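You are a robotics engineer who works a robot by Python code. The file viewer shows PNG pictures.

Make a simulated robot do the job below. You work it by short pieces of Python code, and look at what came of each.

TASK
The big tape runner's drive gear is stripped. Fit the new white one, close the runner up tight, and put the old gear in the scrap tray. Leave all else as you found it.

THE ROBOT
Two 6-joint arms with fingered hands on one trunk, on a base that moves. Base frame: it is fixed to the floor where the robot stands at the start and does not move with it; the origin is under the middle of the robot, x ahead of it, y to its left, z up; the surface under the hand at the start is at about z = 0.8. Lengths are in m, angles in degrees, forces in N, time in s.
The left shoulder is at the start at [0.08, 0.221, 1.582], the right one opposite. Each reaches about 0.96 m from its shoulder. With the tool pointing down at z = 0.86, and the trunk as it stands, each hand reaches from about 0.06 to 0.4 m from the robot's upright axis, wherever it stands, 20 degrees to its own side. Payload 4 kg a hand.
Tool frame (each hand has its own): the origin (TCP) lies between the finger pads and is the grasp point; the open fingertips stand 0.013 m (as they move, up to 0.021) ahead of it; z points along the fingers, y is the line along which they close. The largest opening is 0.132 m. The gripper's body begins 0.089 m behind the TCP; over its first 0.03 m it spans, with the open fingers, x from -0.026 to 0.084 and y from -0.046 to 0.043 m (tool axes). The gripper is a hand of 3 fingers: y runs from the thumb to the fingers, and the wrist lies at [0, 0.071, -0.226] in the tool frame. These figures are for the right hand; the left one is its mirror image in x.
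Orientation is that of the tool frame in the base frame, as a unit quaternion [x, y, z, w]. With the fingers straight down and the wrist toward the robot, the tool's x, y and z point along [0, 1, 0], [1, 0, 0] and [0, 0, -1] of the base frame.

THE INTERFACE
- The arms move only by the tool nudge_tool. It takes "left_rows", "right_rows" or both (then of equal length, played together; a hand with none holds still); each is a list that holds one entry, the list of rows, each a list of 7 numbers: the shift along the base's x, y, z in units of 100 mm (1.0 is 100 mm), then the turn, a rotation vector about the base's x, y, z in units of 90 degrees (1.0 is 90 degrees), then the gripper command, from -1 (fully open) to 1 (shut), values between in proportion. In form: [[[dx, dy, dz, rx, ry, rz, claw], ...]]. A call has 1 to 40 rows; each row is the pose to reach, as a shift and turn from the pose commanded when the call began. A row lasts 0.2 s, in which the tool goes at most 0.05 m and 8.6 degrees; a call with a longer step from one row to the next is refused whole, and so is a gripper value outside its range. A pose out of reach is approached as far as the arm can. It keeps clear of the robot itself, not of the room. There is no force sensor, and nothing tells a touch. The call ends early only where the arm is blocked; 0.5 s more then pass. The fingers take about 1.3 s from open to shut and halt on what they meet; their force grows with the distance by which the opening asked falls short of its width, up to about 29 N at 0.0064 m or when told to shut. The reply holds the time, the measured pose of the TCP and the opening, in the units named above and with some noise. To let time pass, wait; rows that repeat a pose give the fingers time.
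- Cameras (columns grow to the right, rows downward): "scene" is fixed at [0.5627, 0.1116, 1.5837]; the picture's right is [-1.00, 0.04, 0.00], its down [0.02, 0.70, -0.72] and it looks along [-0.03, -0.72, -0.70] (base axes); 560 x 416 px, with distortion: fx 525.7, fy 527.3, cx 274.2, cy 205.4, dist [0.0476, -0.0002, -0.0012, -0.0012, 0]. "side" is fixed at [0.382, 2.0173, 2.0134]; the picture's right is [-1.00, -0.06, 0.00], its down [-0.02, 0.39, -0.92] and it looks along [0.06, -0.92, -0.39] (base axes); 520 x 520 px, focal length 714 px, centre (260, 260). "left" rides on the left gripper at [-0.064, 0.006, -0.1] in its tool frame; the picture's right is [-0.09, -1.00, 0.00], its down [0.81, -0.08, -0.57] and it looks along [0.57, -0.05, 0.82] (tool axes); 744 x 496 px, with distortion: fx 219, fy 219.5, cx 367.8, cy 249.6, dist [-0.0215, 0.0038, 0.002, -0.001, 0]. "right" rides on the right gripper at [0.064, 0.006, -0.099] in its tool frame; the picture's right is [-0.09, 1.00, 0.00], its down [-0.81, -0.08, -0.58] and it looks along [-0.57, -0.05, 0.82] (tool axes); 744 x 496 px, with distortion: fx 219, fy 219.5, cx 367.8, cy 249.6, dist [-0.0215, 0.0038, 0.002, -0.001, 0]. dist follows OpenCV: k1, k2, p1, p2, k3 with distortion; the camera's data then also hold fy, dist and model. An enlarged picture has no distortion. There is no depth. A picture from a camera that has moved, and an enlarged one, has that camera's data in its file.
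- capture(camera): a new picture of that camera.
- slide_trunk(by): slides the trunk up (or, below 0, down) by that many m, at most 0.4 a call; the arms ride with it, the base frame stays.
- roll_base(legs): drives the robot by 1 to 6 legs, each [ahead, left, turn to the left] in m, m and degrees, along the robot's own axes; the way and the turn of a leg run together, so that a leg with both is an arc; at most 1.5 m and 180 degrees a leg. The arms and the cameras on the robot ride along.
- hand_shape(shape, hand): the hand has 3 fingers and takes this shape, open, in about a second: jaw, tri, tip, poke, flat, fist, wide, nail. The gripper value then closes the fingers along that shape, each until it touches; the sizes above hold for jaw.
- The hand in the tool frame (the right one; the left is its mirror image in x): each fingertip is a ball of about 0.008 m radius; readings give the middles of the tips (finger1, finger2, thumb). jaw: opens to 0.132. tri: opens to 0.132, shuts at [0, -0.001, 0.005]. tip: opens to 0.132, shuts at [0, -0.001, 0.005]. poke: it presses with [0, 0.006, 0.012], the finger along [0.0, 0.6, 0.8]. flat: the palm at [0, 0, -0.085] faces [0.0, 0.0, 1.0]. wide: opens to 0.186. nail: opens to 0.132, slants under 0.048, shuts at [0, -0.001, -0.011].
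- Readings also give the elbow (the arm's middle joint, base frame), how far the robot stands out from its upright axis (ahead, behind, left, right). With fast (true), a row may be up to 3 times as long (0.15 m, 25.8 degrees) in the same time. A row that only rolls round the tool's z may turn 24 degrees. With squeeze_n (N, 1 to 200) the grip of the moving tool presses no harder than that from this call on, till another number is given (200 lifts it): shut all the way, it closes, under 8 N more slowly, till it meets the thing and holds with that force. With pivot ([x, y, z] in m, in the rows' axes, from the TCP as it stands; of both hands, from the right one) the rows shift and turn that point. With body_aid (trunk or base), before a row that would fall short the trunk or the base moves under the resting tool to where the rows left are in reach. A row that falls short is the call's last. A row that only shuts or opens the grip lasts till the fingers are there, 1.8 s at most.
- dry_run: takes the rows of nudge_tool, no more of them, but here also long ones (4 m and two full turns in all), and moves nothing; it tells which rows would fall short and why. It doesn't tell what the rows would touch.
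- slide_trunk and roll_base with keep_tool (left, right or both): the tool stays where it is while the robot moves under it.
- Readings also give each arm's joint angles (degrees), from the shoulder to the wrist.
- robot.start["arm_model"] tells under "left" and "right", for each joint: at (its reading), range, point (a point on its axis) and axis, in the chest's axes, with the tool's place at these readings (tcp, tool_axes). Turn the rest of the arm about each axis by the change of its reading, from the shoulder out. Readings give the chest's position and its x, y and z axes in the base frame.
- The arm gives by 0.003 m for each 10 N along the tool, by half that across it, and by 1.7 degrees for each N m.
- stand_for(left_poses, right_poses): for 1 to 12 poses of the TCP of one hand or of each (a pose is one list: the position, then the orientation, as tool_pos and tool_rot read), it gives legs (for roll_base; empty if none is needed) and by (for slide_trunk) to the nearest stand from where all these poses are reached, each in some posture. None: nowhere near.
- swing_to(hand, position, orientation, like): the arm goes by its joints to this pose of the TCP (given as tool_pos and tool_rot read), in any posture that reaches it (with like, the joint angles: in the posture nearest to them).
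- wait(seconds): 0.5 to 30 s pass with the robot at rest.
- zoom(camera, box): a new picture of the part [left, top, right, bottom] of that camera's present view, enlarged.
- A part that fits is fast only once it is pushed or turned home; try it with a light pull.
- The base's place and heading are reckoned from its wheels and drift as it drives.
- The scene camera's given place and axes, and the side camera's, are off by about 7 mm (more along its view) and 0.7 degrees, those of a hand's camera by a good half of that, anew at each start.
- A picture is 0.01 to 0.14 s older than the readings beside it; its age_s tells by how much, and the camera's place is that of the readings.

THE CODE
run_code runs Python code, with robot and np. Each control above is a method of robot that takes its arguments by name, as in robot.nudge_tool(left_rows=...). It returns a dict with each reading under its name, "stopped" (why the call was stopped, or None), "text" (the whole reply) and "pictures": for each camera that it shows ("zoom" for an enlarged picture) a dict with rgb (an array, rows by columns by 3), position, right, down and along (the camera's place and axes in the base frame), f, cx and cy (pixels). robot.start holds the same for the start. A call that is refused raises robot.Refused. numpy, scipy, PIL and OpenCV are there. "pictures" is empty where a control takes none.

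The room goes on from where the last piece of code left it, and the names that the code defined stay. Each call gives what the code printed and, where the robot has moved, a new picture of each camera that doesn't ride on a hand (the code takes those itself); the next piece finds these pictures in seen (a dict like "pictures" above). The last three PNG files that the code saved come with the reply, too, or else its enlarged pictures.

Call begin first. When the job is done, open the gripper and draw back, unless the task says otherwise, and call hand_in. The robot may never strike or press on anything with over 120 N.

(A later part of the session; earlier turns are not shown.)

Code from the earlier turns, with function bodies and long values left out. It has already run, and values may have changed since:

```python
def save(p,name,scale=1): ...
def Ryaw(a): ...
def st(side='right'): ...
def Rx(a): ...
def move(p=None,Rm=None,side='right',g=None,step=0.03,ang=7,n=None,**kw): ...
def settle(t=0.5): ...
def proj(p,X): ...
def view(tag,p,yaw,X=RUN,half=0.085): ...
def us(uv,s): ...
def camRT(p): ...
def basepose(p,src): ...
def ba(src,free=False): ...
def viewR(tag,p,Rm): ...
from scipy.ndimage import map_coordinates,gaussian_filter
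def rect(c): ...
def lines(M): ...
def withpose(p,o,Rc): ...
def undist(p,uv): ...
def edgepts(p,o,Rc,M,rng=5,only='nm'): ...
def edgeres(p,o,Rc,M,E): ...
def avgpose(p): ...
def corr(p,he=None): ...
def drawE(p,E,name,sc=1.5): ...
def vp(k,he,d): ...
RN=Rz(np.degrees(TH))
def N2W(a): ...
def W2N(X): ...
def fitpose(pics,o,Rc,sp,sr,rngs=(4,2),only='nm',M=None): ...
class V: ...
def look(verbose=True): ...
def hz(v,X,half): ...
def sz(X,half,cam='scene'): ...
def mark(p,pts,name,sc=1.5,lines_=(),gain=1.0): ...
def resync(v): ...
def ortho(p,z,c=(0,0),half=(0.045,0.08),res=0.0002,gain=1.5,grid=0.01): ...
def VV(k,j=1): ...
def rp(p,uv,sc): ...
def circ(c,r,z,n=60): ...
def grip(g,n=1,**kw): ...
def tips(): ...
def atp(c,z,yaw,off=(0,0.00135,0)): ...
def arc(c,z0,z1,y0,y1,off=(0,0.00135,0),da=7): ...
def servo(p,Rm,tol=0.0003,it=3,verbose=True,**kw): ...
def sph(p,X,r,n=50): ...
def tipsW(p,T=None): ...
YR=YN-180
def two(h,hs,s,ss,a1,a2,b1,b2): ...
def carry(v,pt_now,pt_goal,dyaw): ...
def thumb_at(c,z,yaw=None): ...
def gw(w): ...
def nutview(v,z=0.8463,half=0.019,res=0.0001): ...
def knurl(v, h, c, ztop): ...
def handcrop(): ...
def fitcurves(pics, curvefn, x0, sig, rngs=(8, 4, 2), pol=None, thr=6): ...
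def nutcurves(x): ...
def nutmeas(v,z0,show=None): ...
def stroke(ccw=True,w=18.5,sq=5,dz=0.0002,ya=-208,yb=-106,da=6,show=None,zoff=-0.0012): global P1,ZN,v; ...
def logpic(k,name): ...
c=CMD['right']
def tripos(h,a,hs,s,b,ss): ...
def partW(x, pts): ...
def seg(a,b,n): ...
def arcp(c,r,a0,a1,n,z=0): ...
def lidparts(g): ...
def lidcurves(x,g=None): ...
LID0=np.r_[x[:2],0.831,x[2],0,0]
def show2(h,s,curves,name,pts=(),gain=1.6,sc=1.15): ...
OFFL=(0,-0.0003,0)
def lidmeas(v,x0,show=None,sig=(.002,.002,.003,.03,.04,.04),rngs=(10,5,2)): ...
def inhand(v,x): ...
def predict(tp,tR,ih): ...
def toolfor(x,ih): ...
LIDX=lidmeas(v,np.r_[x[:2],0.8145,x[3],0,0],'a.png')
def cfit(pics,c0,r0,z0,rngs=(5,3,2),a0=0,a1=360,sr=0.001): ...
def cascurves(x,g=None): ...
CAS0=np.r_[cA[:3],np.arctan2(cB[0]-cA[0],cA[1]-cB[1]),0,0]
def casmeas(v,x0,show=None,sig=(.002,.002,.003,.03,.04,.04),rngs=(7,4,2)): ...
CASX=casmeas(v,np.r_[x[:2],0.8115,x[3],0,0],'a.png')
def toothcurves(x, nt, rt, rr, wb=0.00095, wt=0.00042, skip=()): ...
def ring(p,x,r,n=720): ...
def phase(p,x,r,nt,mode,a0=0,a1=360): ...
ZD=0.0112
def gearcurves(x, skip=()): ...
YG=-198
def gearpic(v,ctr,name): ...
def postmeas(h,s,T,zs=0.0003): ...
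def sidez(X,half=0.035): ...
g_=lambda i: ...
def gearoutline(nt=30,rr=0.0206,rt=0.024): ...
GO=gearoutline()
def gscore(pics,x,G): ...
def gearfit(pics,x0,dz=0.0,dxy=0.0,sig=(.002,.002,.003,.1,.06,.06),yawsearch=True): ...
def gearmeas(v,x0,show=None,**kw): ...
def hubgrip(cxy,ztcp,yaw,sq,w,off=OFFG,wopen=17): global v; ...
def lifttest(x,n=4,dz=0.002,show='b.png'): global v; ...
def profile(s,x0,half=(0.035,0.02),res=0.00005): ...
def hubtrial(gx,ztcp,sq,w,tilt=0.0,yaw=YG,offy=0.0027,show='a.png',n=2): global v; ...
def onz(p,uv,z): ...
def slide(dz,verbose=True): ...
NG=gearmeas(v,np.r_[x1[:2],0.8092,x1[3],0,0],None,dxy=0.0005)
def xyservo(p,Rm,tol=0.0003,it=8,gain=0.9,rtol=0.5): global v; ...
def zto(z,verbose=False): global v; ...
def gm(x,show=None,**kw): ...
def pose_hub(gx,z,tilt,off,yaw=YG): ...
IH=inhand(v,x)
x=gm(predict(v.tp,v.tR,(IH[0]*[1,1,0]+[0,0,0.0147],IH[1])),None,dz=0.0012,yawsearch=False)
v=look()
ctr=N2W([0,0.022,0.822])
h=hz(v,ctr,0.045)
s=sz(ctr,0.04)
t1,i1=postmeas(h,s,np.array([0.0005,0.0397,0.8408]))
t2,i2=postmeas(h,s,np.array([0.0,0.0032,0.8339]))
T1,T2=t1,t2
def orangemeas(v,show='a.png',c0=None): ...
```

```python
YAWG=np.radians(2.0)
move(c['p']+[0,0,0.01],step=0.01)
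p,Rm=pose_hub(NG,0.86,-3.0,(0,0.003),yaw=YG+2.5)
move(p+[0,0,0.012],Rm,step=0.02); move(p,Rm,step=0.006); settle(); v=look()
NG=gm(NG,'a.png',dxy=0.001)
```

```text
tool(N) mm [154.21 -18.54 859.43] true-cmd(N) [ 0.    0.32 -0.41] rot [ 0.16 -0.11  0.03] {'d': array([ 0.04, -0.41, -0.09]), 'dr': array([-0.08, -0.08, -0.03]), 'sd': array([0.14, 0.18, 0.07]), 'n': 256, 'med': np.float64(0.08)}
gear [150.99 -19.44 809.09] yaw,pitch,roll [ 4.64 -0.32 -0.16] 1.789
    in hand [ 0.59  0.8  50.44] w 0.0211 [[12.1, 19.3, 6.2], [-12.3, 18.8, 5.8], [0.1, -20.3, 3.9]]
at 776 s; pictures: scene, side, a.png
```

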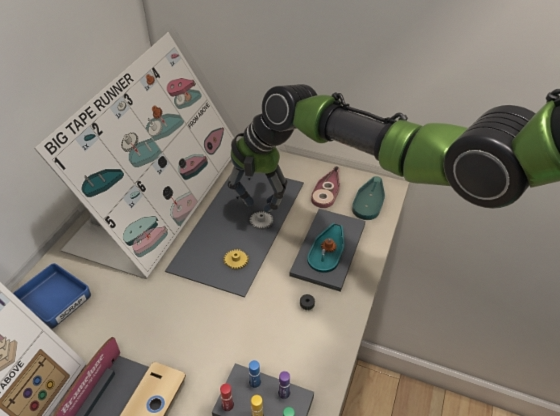

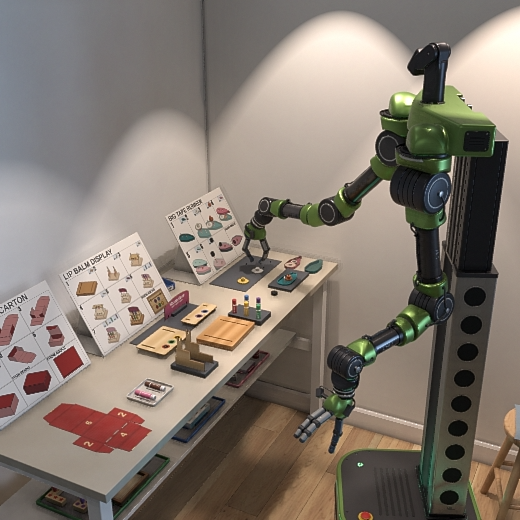

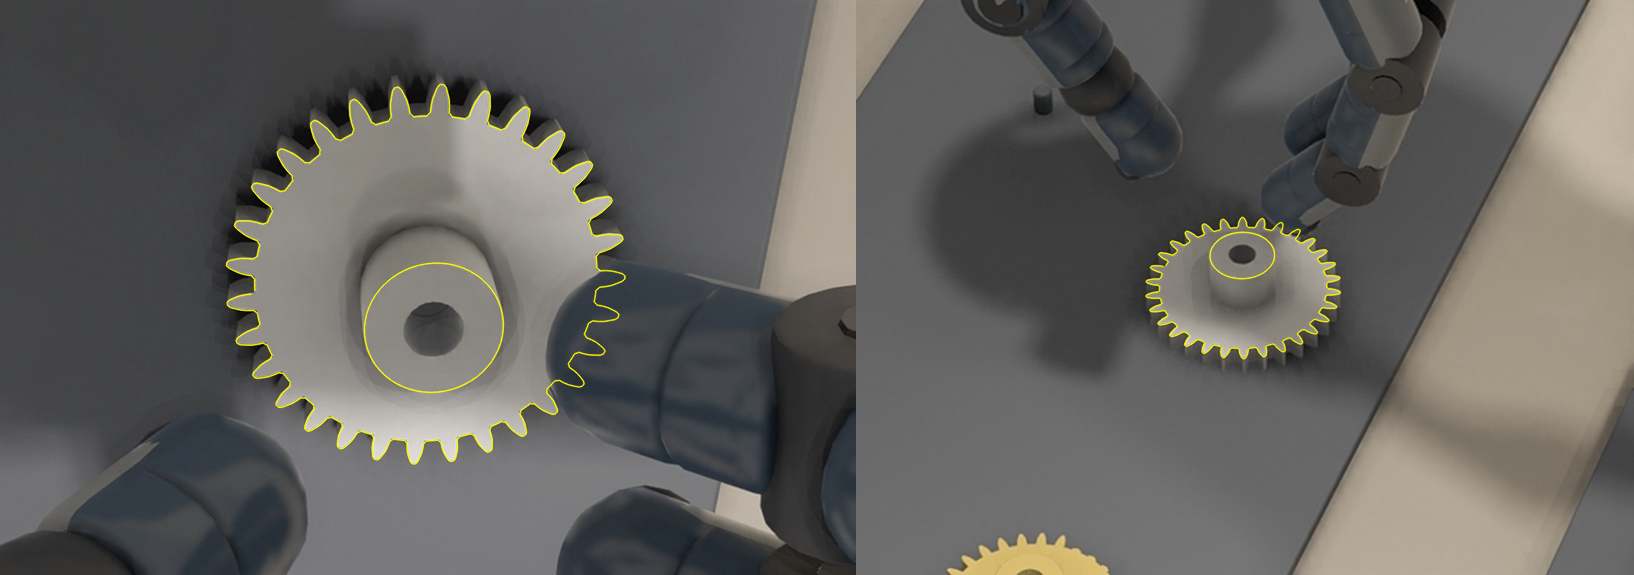

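```python
p,Rm=pose_hub(NG,0.83,-3.0,(0,0.003),yaw=YG+2.5)
zto(0.832); xyservo(p,Rm,tol=0.0006,it=4)
zto(NG[2]+0.0147); x=gm(NG,yawsearch=False)
grip(gw(14),2,squeeze_n=4); grip(gw(10.5),2); v=look(); x=gm(x,dxy=0.001,yawsearch=False)
grip(gw(7),2); settle(); v=look(); x=gm(x,'a.png',dxy=0.001,yawsearch=False)
slide(0.006); v=look(); x=gm(x+[0,0,0.003,0,0,0],'b.png',dz=0.0036,yawsearch=False)
```

```text
tool(N) mm [153.41 -18.41 832.2 ] true-cmd(N) [-0.8   0.45 -0.2 ] rot [ 0.17 -0.12  0.03] {'d': array([-0.16,  0.11,  0.72]), 'dr': array([-0.08, -0.08, -0.03]), 'sd': array([0.11, 0.13, 0.05]), 'n': 234, 'med': np.float64(0.11)}
xyservo err [-0.06 -0.03  2.66] rot [ 0.16 -0.11  0.03] it 3
tool(N) mm [154.29 -19.27 823.61] true-cmd(N) [-0.54 -0.42 -0.09] rot [ 0.16 -0.09  0.03] {'d': array([ 0.1 ,  0.52, -0.27]), 'dr': array([-0.09, -0.08, -0.04]), 'sd': array([0.1 , 0.12, 0.05]), 'n': 231, 'med': np.float64(0.1)}
gear [151.15 -19.62 808.75] yaw,pitch,roll [ 4.79 -0.11 -1.15] 1.078
    in hand [-0.04  2.41 14.99] w 0.0211 [[12.1, 19.3, 6.2], [-12.3, 18.8, 5.8], [0.1, -20.3, 3.9]]
tool(N) mm [154.12 -19.61 823.93] true-cmd(N) [-0.72 -0.76  0.23] rot [ 0.21 -0.17 -0.  ] {'d': array([ 0.05,  0.01, -0.38]), 'dr': array([-0.05, -0.06,  0.01]), 'sd': array([0.15, 0.27, 0.05]), 'n': 219, 'med': np.float64(0.07)}
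gear [150.68 -20.03 808.57] yaw,pitch,roll [ 4.77 -0.16 -0.54] 0.866
    in hand [1.000e-02 2.710e+00 1.551e+01] w 0.0106 [[11.6, 13.7, 6.3], [-12.0, 12.7, 5.6], [-0.2, -13.7, 4.2]]
tool(N) mm [154.12 -19.17 823.81] true-cmd(N) [-0.72 -0.32  0.12] rot [ 0.19 -0.15  0.02] {'d': array([ 0.2 ,  0.45, -0.33]), 'dr': array([-0.07, -0.04, -0.04]), 'sd': array([0.11, 0.13, 0.05]), 'n': 226, 'med': np.float64(0.11)}
gear [150.85 -19.67 808.84] yaw,pitch,roll [ 4.75 -0.04 -0.51] 0.87
    in hand [ 0.1   2.56 15.12] w 0.0079 [[12.1, 12.3, 4.7], [-12.7, 12.5, 4.9], [0.3, -11.6, 4.3]]
slide 0.006 dt 0.9 chest [0.0019, -0.0006, 1.4144]
tool(N) mm [154.73 -18.72 828.91] true-cmd(N) [-0.1   0.13 -0.78] rot [ 0.2 -0.1 -0. ] {'d': array([-0.6 ,  0.59,  0.11]), 'dr': array([-0.08,  0.  , -0.03]), 'sd': array([0.1 , 0.11, 0.05]), 'n': 248, 'med': np.float64(0.09)}
gear [151.25 -19.35 814.03] yaw,pitch,roll [ 3.66 -0.28 -0.56] 0.754
    in hand [ 0.21  2.78 15.04] w 0.0084 [[12.1, 12.3, 4.7], [-11.5, 11.1, 5.8], [0.3, -11.6, 4.3]]
at 786 s; pictures: scene, side, a.png, b.png
```

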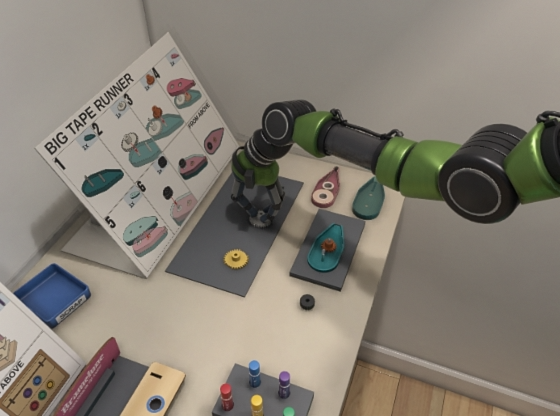

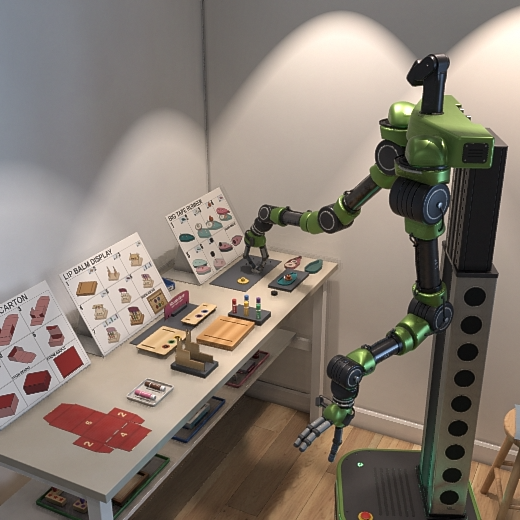

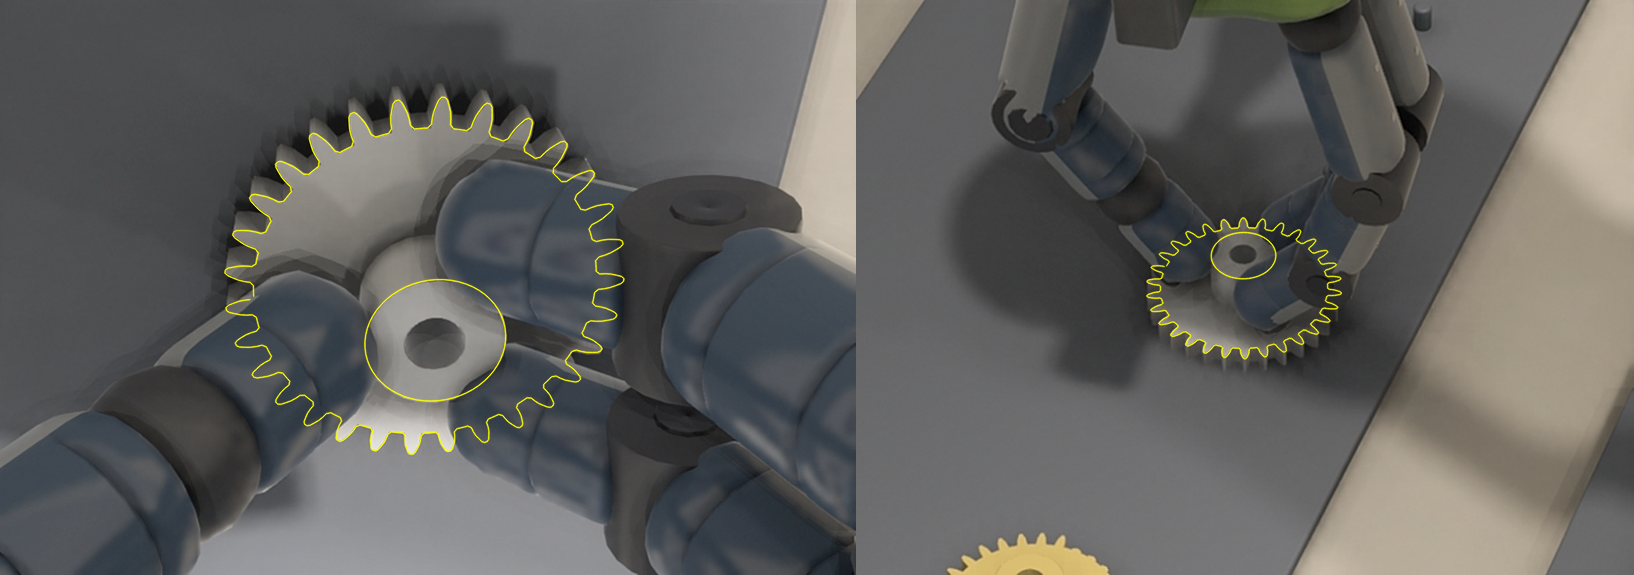

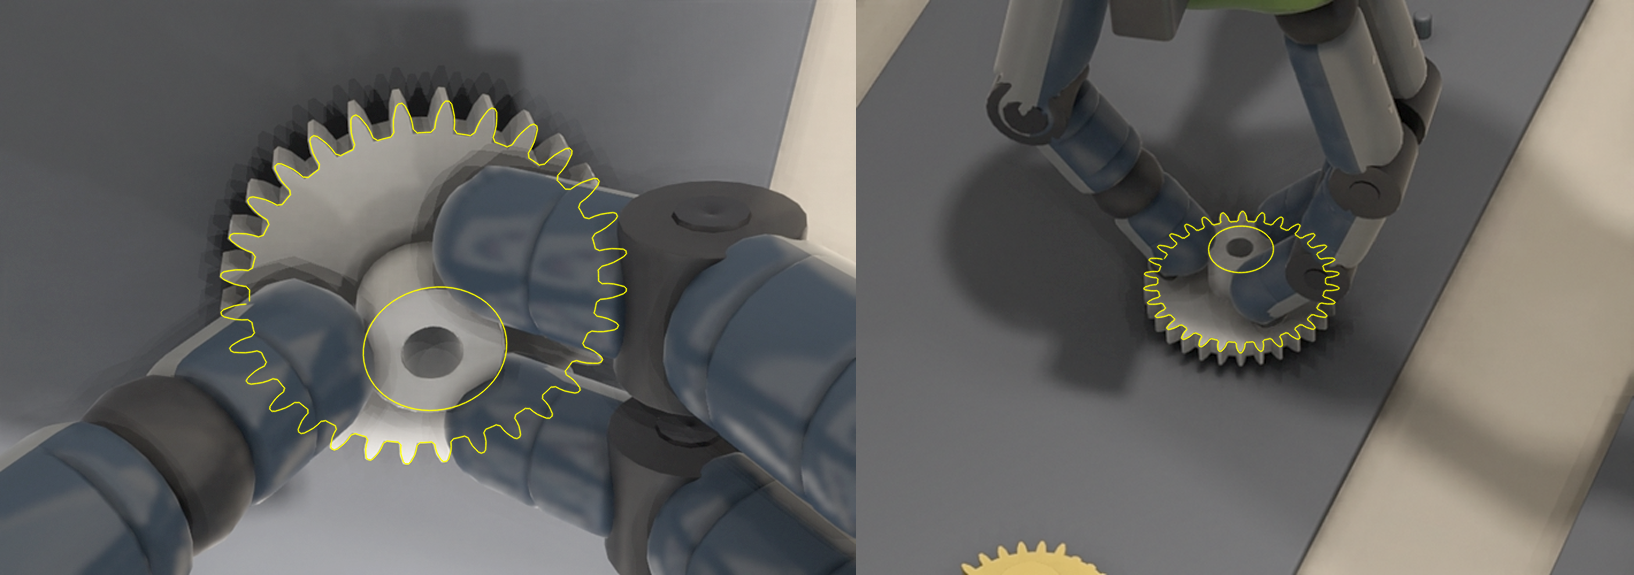

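```python
IH=inhand(v,x)
slide(0.042); v=look(); resync(v)
goal=np.r_[T1[0],T1[1],0.856,YAWG,0,0]
p,Rm=toolfor(goal,IH); move(p,Rm,step=0.010); settle(); v=look()
x=gm(predict(v.tp,v.tR,IH),'a.png',dz=0.0008,dxy=0.0005,yawsearch=False)
```

```text
slide 0.042 dt 1.3 chest [0.0027, -0.0026, 1.4558]
tool(N) mm [155.12 -19.42 871.55] true-cmd(N) [ 0.28 -0.57 -0.15] rot [ 0.21 -0.13  0.02] {'d': array([-0.11,  0.14,  0.14]), 'dr': array([-0.05, -0.04, -0.03]), 'sd': array([0.15, 0.19, 0.07]), 'n': 242, 'med': np.float64(0.06)}
tool(N) mm [  3.15  40.84 872.1 ] true-cmd(N) [-1.05  0.54  1.26] rot [ 0.07  0.02 -0.32] {'d': array([ 0.23,  0.28, -0.28]), 'dr': array([0.02, 0.05, 0.01]), 'sd': array([0.14, 0.29, 0.11]), 'n': 182, 'med': np.float64(0.05)}
gear [-2.2000e-01  4.0150e+01  8.5614e+02] yaw,pitch,roll [ 1.55 -1.42 -1.53] 0.386
    in hand [ 0.51  2.47 16.13] w 0.0083 [[12.1, 12.3, 4.7], [-11.5, 11.1, 5.8], [0.3, -11.6, 4.3]]
at 791 s; pictures: scene, side, a.png
```

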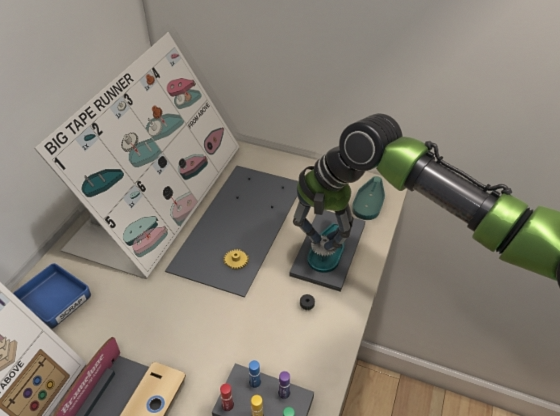

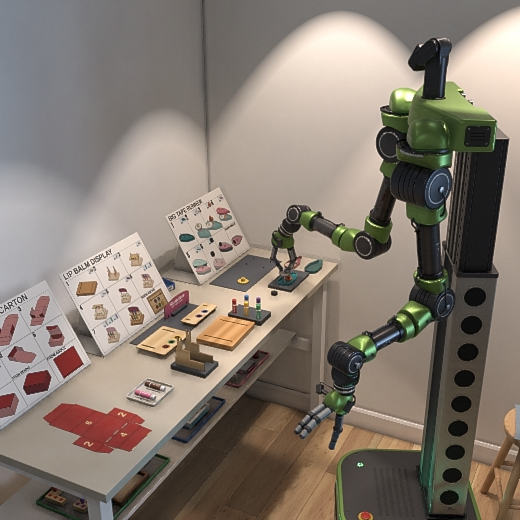

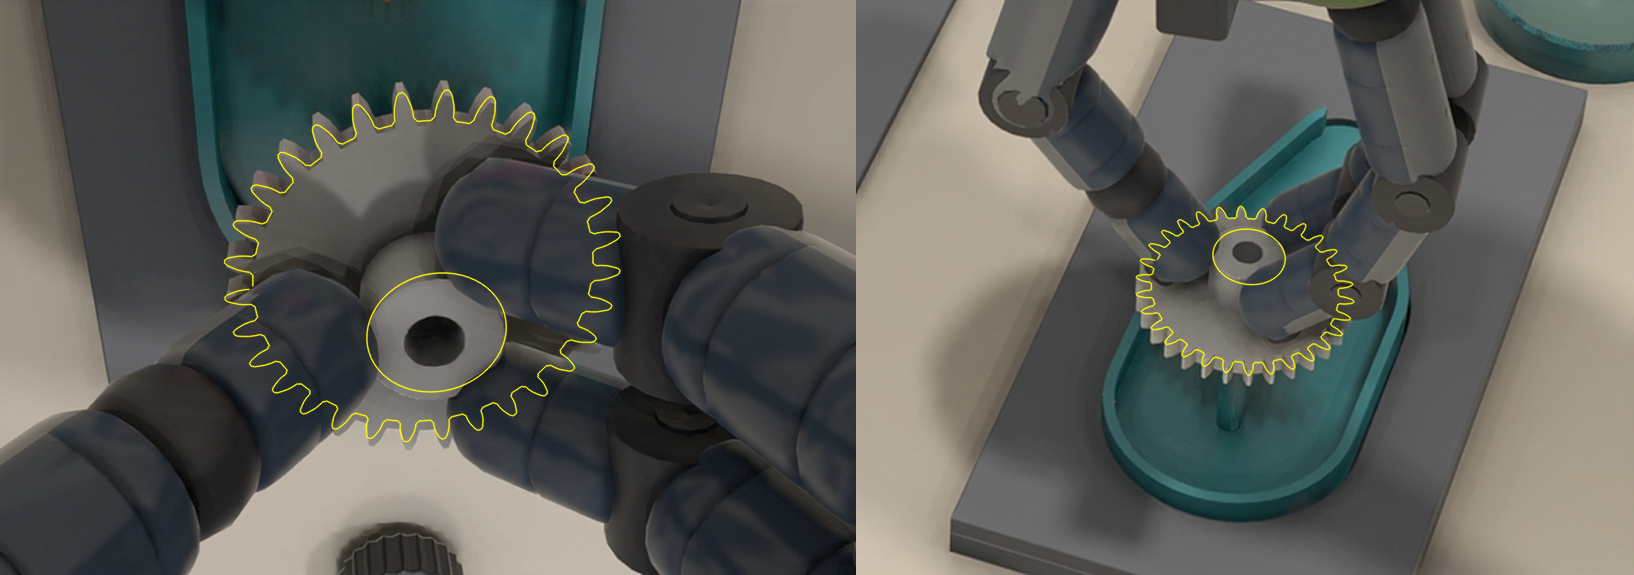

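```python
def pred(show=None):
    xp=predict(v.tp,v.tR,IH); print('   pred',(xp[:3]*1000).round(2),np.degrees(xp[3:]).round(2))
    if show:
        ctr=N2W(xp[:3]); h=hz(v,ctr,0.034); s=sz(ctr,0.03)
        show2(h,s,[partW(xp,GO),partW(xp,arcp((0,0),0.0079,0,360,60,ZD)),partW(xp,arcp((0,0),0.00335,0,360,40,ZD))],show,gain=1.3)
    return xp
goal[2]=0.850; p,Rm=toolfor(goal,IH); zto(p[2]); xyservo(p,Rm,tol=0.00035,it=8); pred('a.png')
```

```text
tool(N) mm [  3.28  40.65 864.8 ] true-cmd(N) [-0.93  0.35  1.21] rot [ 0.06  0.08 -0.32] {'d': array([0.31, 0.26, 0.1 ]), 'dr': array([ 0.02, -0.04,  0.02]), 'sd': array([0.12, 0.26, 0.1 ]), 'n': 185, 'med': np.float64(0.05)}
xyservo err [ 0.07 -0.2  -0.48] rot [0.11 0.2  0.19] it 7
   pred [5.8000e-01 3.9660e+01 8.4953e+02] [2.19 0.12 0.2 ]
at 799 s; pictures: scene, side, a.png
```

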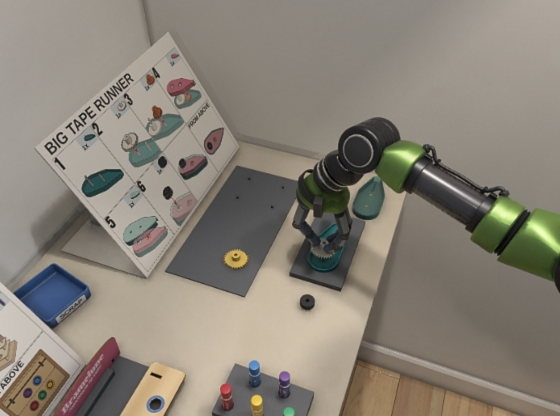

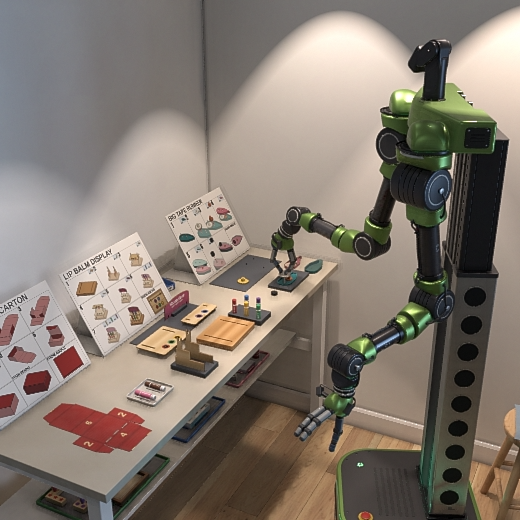

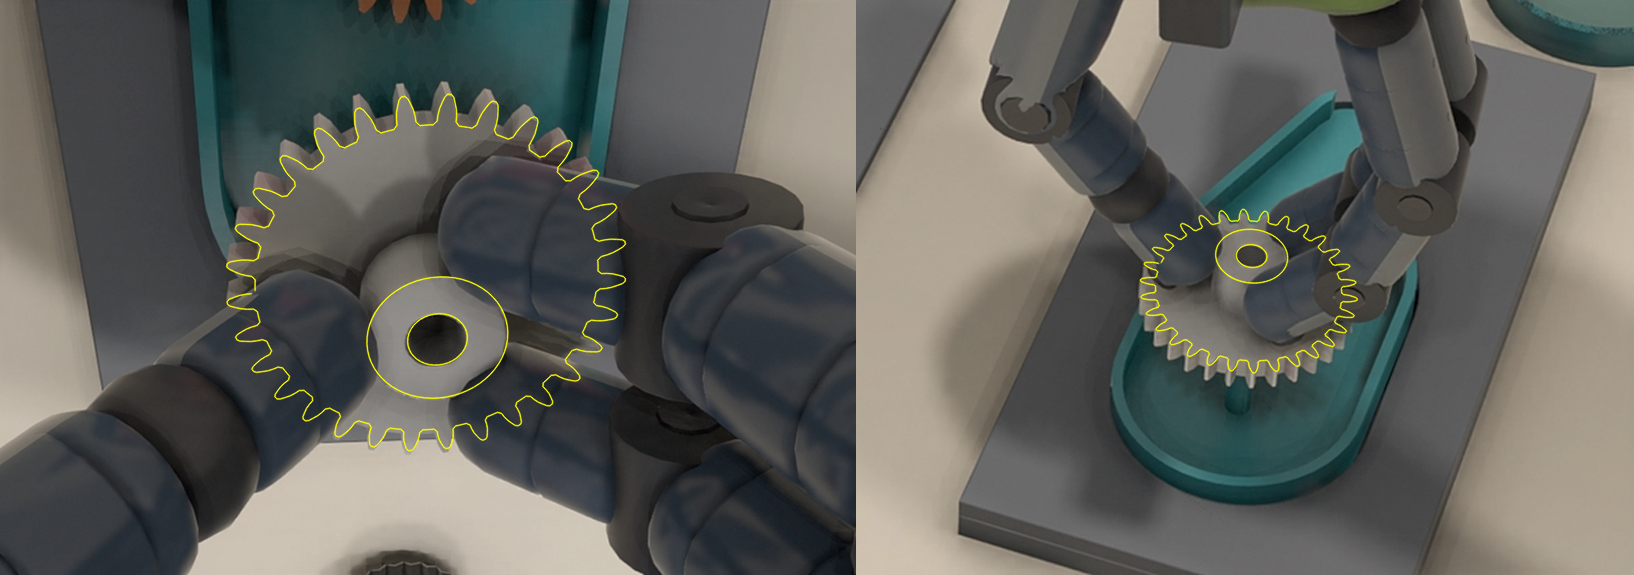

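```python
for dz in [-0.004,-0.002,-0.003]:
    slide(dz,False); v=look(); pred()
pred('a.png'); tips()
```

```text
tool(N) mm [  4.18  40.51 860.36] true-cmd(N) [-0.68  0.97  0.77] rot [-0.22  0.22  0.05] {'d': array([-0.48, -0.12, -0.31]), 'dr': array([-0.01,  0.02, -0.07]), 'sd': array([0.12, 0.25, 0.1 ]), 'n': 178, 'med': np.float64(0.05)}
   pred [4.9000e-01 4.0070e+01 8.4553e+02] [2.21 0.12 0.22]
tool(N) mm [  4.17  39.81 858.8 ] true-cmd(N) [-0.69  0.27  1.2 ] rot [-0.2   0.23  0.02] {'d': array([-0.2 , -0.03, -0.75]), 'dr': array([-0.02,  0.01,  0.  ]), 'sd': array([0.11, 0.24, 0.1 ]), 'n': 178, 'med': np.float64(0.06)}
   pred [4.7000e-01 3.9370e+01 8.4396e+02] [2.18 0.13 0.22]
tool(N) mm [  3.94  40.18 855.94] true-cmd(N) [-0.92  0.64  1.35] rot [-0.22  0.2   0.03] {'d': array([-0.07,  0.33, -1.36]), 'dr': array([0.  , 0.05, 0.01]), 'sd': array([0.11, 0.24, 0.1 ]), 'n': 173, 'med': np.float64(0.06)}
   pred [2.5000e-01 3.9740e+01 8.4111e+02] [2.2  0.11 0.2 ]
   pred [2.5000e-01 3.9740e+01 8.4111e+02] [2.2  0.11 0.2 ]
w 0.0084 [[11.7, 11.9, 5.0], [-12.9, 12.1, 4.8], [0.3, -11.6, 4.3]]
at 801 s; pictures: scene, side, a.png
```

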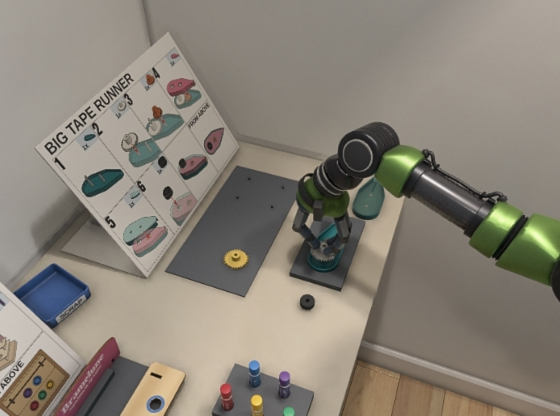

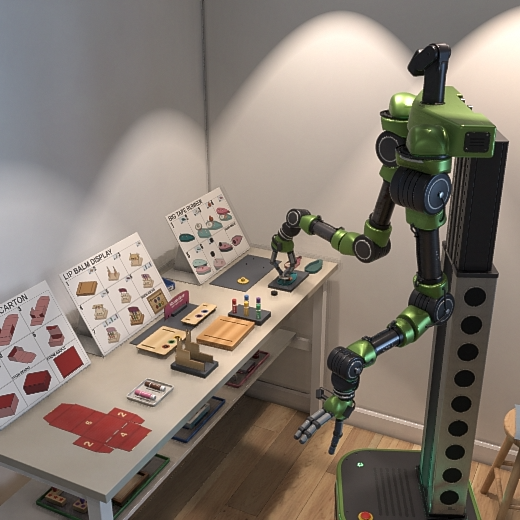

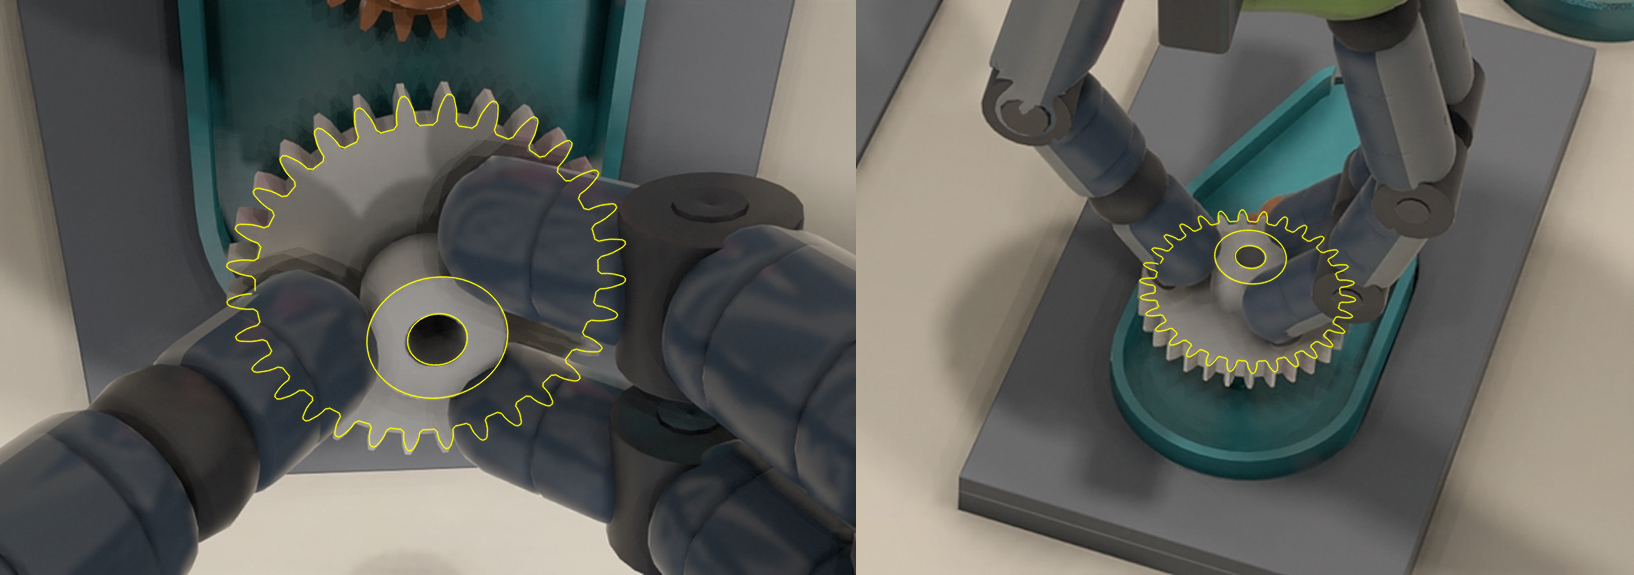

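```python
for dz in [-0.006,-0.006,-0.006]:
    slide(dz,False); v=look(); xp=pred()
pred('a.png'); tips()
h=hz(v,N2W([0.0003,0.017,0.816]),0.014); mark(h,[],'b.png',1.3,[partW(xp*[1,1,0,1,0,0]+[0,0,0.815,0,0,0],GO)],gain=1.5)
```

```text
tool(N) mm [  3.65  40.3  849.44] true-cmd(N) [-1.21  0.76  0.85] rot [-0.21  0.23  0.03] {'d': array([-0.4 , -0.1 , -0.23]), 'dr': array([-0.03,  0.02, -0.03]), 'sd': array([0.1 , 0.23, 0.1 ]), 'n': 170, 'med': np.float64(0.07)}
   pred [-5.0000e-02  3.9860e+01  8.3461e+02] [2.2  0.12 0.23]
tool(N) mm [  4.15  40.14 843.53] true-cmd(N) [-0.71  0.6   0.94] rot [-0.28  0.16  0.04] {'d': array([-0.16, -0.18, -0.6 ]), 'dr': array([-0.02,  0.05, -0.03]), 'sd': array([0.1 , 0.22, 0.09]), 'n': 173, 'med': np.float64(0.06)}
   pred [4.7000e-01 3.9680e+01 8.2869e+02] [2.2  0.05 0.16]
tool(N) mm [  3.91  40.36 837.9 ] true-cmd(N) [-0.95  0.82  1.3 ] rot [-0.27  0.2   0.04] {'d': array([ 0.11, -0.02, -1.45]), 'dr': array([-0.02,  0.05, -0.01]), 'sd': array([0.09, 0.22, 0.09]), 'n': 166, 'med': np.float64(0.06)}
   pred [2.1000e-01 3.9910e+01 8.2306e+02] [2.2  0.06 0.2 ]
   pred [2.1000e-01 3.9910e+01 8.2306e+02] [2.2  0.06 0.2 ]
w 0.0076 [[11.7, 11.9, 5.0], [-12.0, 12.2, 6.1], [0.3, -11.6, 4.3]]
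at 804 s; pictures: scene, side, a.png, b.png
```

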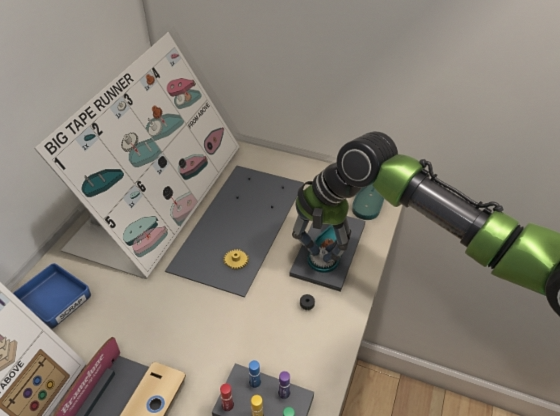

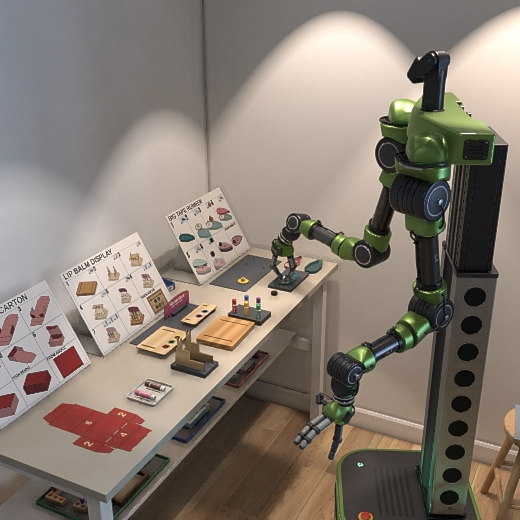

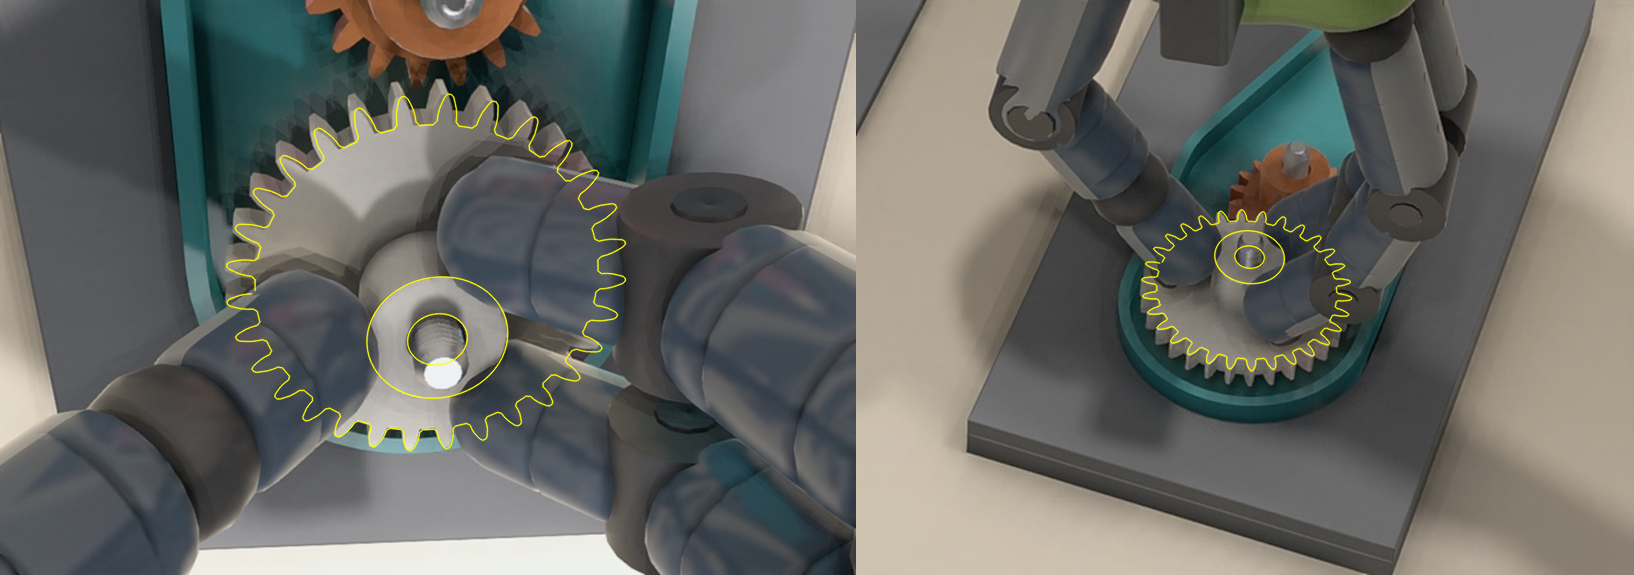

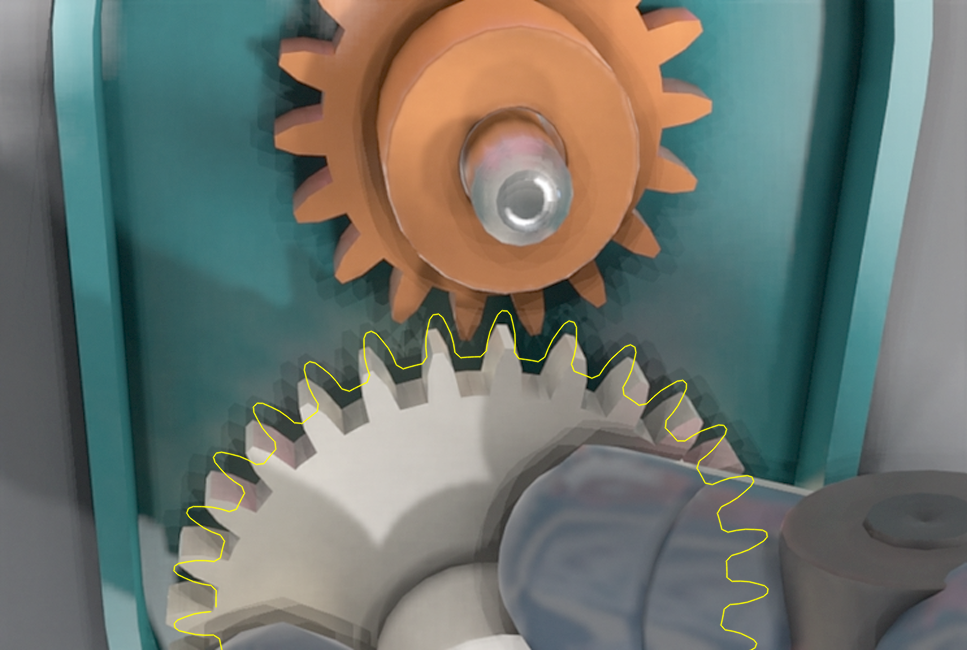

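```python
for dz in [-0.003,-0.0025]:
    slide(dz,False); v=look(); xp=pred()
x=gm(xp,'a.png',dz=0.0008,yawsearch=True)
```

```text
tool(N) mm [  3.82  40.28 834.36] true-cmd(N) [-1.03  0.74  0.77] rot [-0.34  0.13 -0.01] {'d': array([ 0.3 ,  0.55, -0.34]), 'dr': array([0.02, 0.05, 0.03]), 'sd': array([0.09, 0.22, 0.08]), 'n': 170, 'med': np.float64(0.06)}
   pred [1.5000e-01 3.9810e+01 8.1952e+02] [ 2.16 -0.01  0.13]
tool(N) mm [  3.96  40.13 831.39] true-cmd(N) [-0.9   0.59  0.3 ] rot [-0.27  0.22  0.02] {'d': array([-0.37,  0.34, -0.51]), 'dr': array([ 0. ,  0.1, -0. ]), 'sd': array([0.09, 0.22, 0.08]), 'n': 165, 'med': np.float64(0.05)}
   pred [2.6000e-01 3.9680e+01 8.1656e+02] [2.19 0.06 0.22]
gear [3.6000e-01 3.9690e+01 8.1637e+02] yaw,pitch,roll [ 2.53 -0.15 -0.82] 0.899
    in hand [ 0.21  2.67 15.22] w 0.0076 [[11.7, 11.9, 5.0], [-12.0, 12.2, 6.1], [0.3, -11.6, 4.3]]
at 805 s; pictures: scene, side, a.png
```

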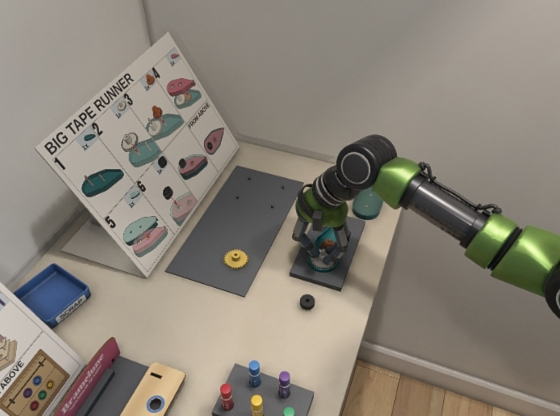

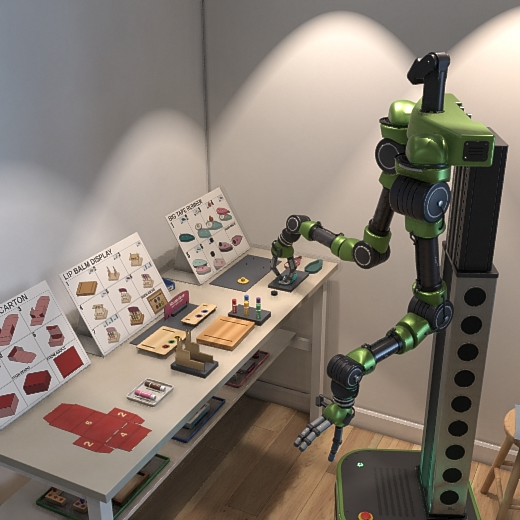

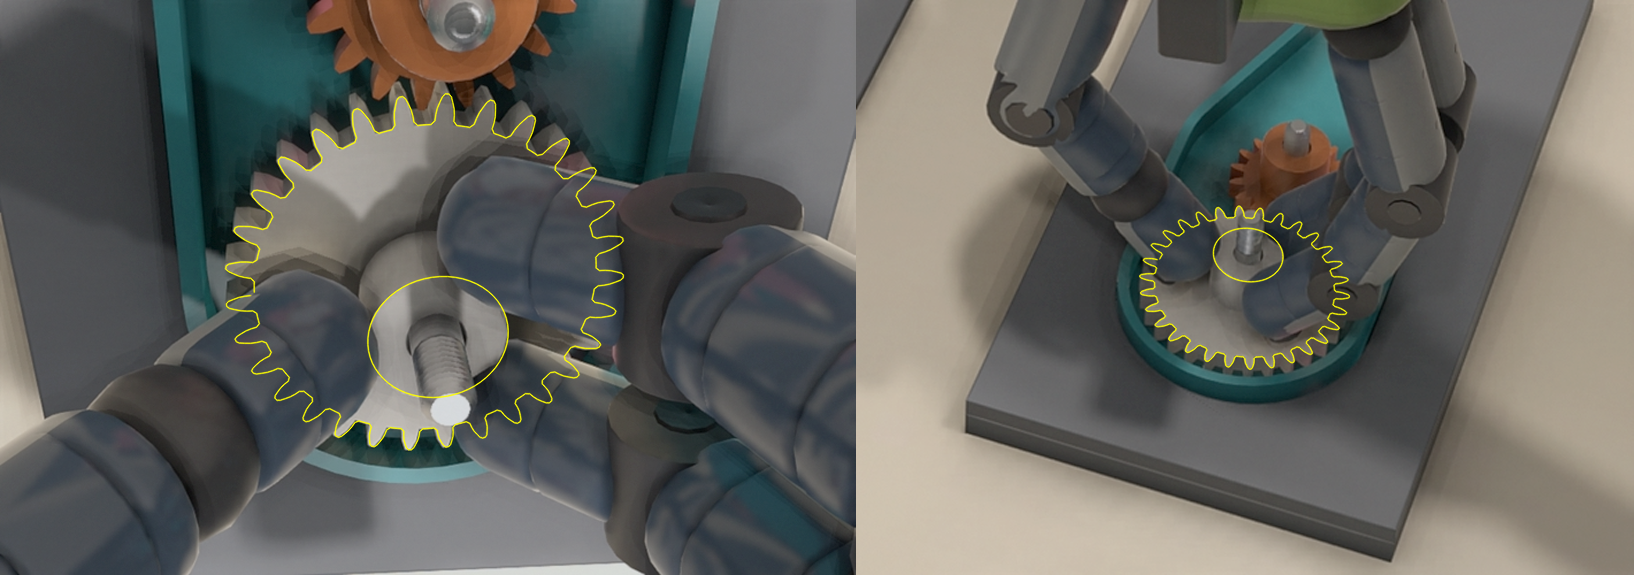

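```python
slide(-0.003,False); v=look(); pred()
slide(0.0012,False); grip(gw(22),3); slide(0.035,False); v=look(); resync(v)
WG=gm(np.r_[x[:2],0.815,x[3],0,0],'a.png',dz=0.0008,dxy=0.0005)
ctr=N2W([0,0.022,0.822]); h=hz(v,ctr,0.045); s=sz(ctr,0.04)
T1,i1=postmeas(h,s,T1); T2,i2=postmeas(h,s,T2); print(T1*1000,T2*1000,i1,i2)
ORG=orangemeas(v,'b.png')
```

```text
tool(N) mm [  3.98  40.59 828.98] true-cmd(N) [-0.88  1.04  0.89] rot [-0.31  0.16  0.03] {'d': array([-0.57,  0.29, -0.62]), 'dr': array([0.  , 0.02, 0.  ]), 'sd': array([0.09, 0.21, 0.08]), 'n': 161, 'med': np.float64(0.06)}
   pred [3.0000e-01 4.0120e+01 8.1414e+02] [2.19 0.02 0.16]
tool(N) mm [  4.27  40.87 864.5 ] true-cmd(N) [-0.59  1.33  0.21] rot [-0.32  0.19 -0.  ] {'d': array([-0.37, -0.29, -0.79]), 'dr': array([-0.  , -0.03,  0.01]), 'sd': array([0.11, 0.23, 0.1 ]), 'n': 190, 'med': np.float64(0.05)}
gear [4.3000e-01 4.0390e+01 8.1493e+02] yaw,pitch,roll [ 3.5  -0.36 -0.42] 1.739
    in hand [ 0.51  0.75 49.71] w 0.0212 [[12.3, 18.7, 4.8], [-12.3, 18.7, 5.3], [-0.8, -20.0, 4.6]]
[5.16235699e-01 4.03484120e+01 8.41057426e+02] [3.97118170e-01 4.43564882e+00 8.34176618e+02] {'n': 74, 'inl': 71, 'med': np.float64(0.48)} {'n': 70, 'inl': 44, 'med': np.float64(0.74)}
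orange [-0.35  3.69] yaw -2.0 score 1.0
at 810 s; pictures: scene, side, a.png, b.png
```

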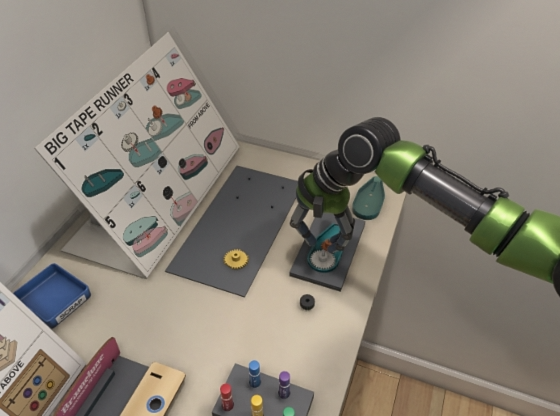

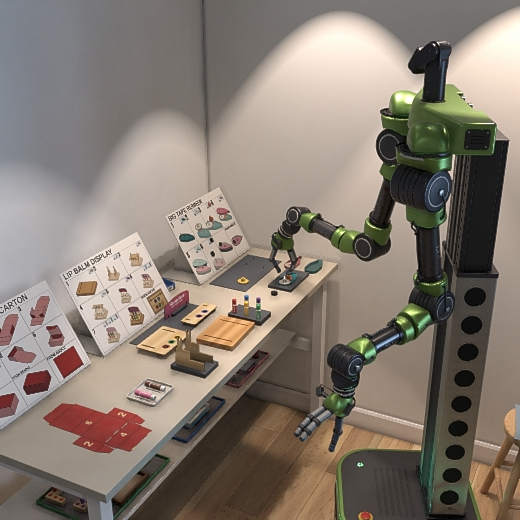

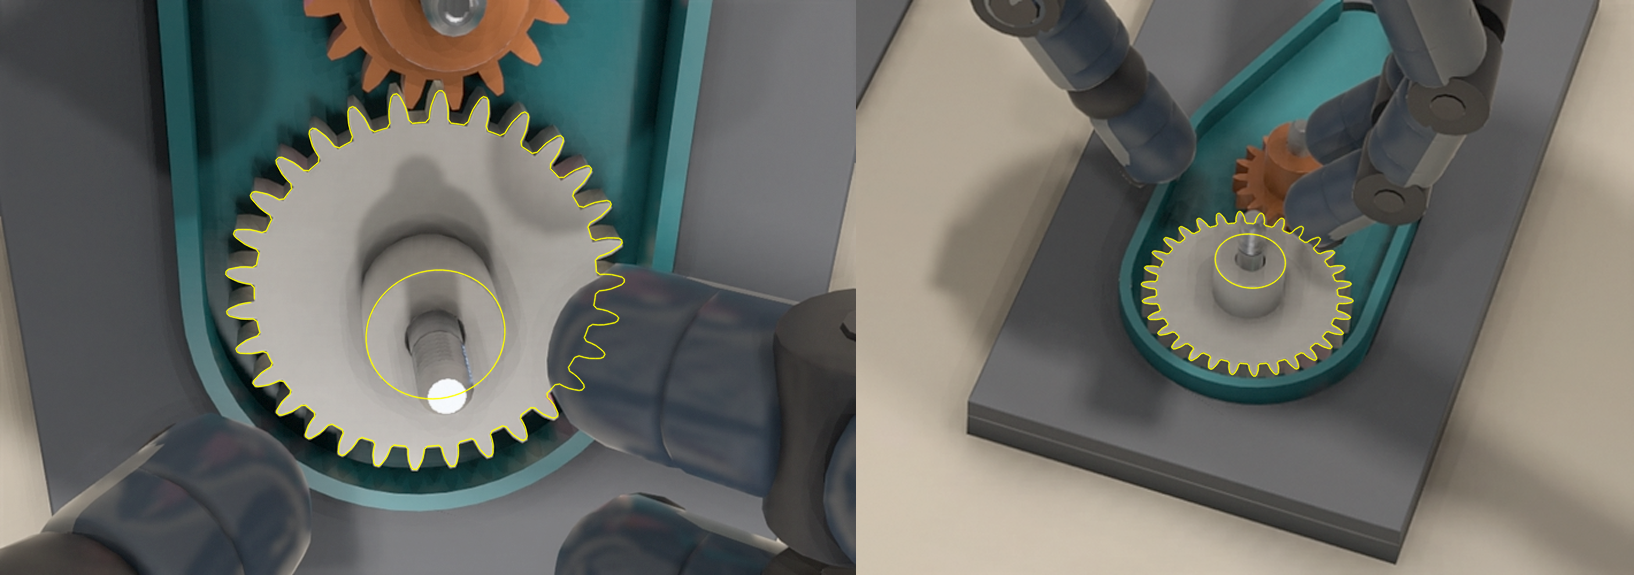

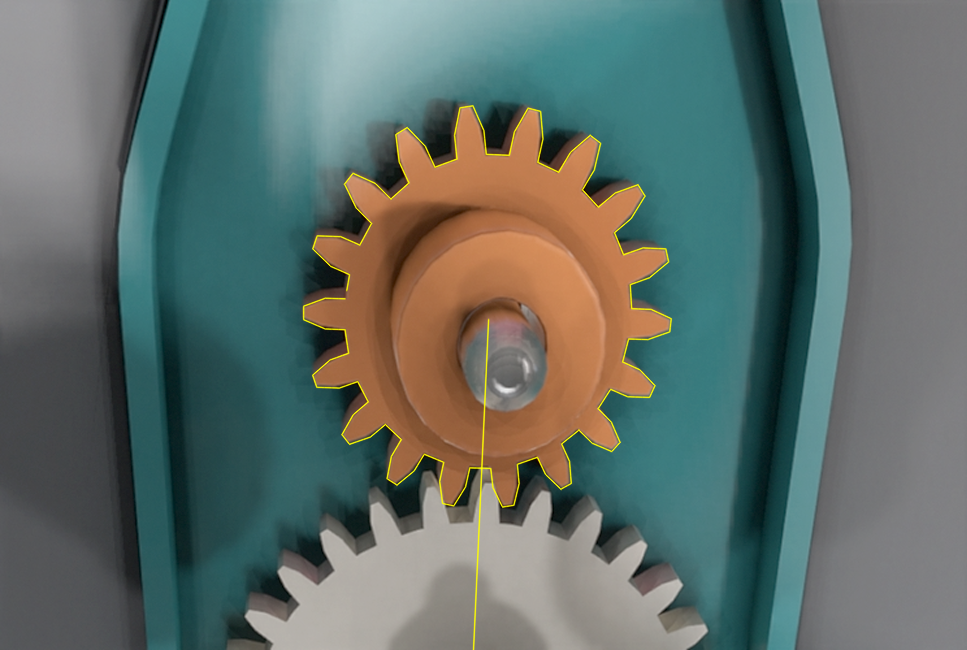

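```python
print(CAS0,CASX,LID0,LIDX,OFFL)
def partpose(x,ly,z,off=OFFL,tilt=0.0):
    cc=W2N(partW(x*[1,1,1,1,0,0],[[0,ly,0]])[0]); Rm=Ryaw(YR+np.degrees(x[3]))@Rx(tilt)
    return N2W([cc[0],cc[1],z-0.005])-Rm@np.array([off[0],off[1],0.005]),Rm
move(c['p']+[0,0,0.01],step=0.01)
p,Rm=partpose(CASX,-0.026,0.875); move(p,Rm,step=0.02,g=gw(64)); move(p-[0,0,0.02],Rm,step=0.008); settle(); v=look()
cx=casmeas(v,CASX,'a.png'); save(v.f,'b.png',1.5); st()
```

```text
[-0.00095058  0.04079816  0.82580582 -0.0038094   0.          0.        ] [ 5.30354928e-02 -1.29743352e-01  8.10575136e-01 -5.48759822e-03
  1.82793334e-03  2.63065761e-04] [-0.0015496   0.03944577  0.831       0.01535581  0.          0.        ] [-0.04149286 -0.13250397  0.81431945 -0.01082445  0.00792845 -0.00950267] (0, -0.0003, 0)
tool(N) mm [  53.36 -157.91  854.98] true-cmd(N) [ 0.77 -2.17 -0.02] rot [ 0.27 -0.09 -0.05] {'d': array([ 0.38, -0.14,  0.06]), 'dr': array([-0.04,  0.01,  0.  ]), 'sd': array([0.15, 0.15, 0.15]), 'n': 319, 'med': np.float64(0.05)}
cas [  53.09 -129.76  810.56] yaw,pitch,roll [-0.31  0.13 -0.03] {'n': 277, 'inl': 264, 'med': np.float64(0.16)}
right meas [ 0.4198 -0.7292  0.8544] err mm [-1.  -2.4 -0.6] rot err [ 0.22 -0.13 -0.04] w 0.0627 q [60.3, 28.5, 0.0, 58.8, 27.8, -56.6, 134.2] chest [0.002, -0.0018, 1.4481] t 814.7
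at 815 s; pictures: scene, side, a.png, b.png
```

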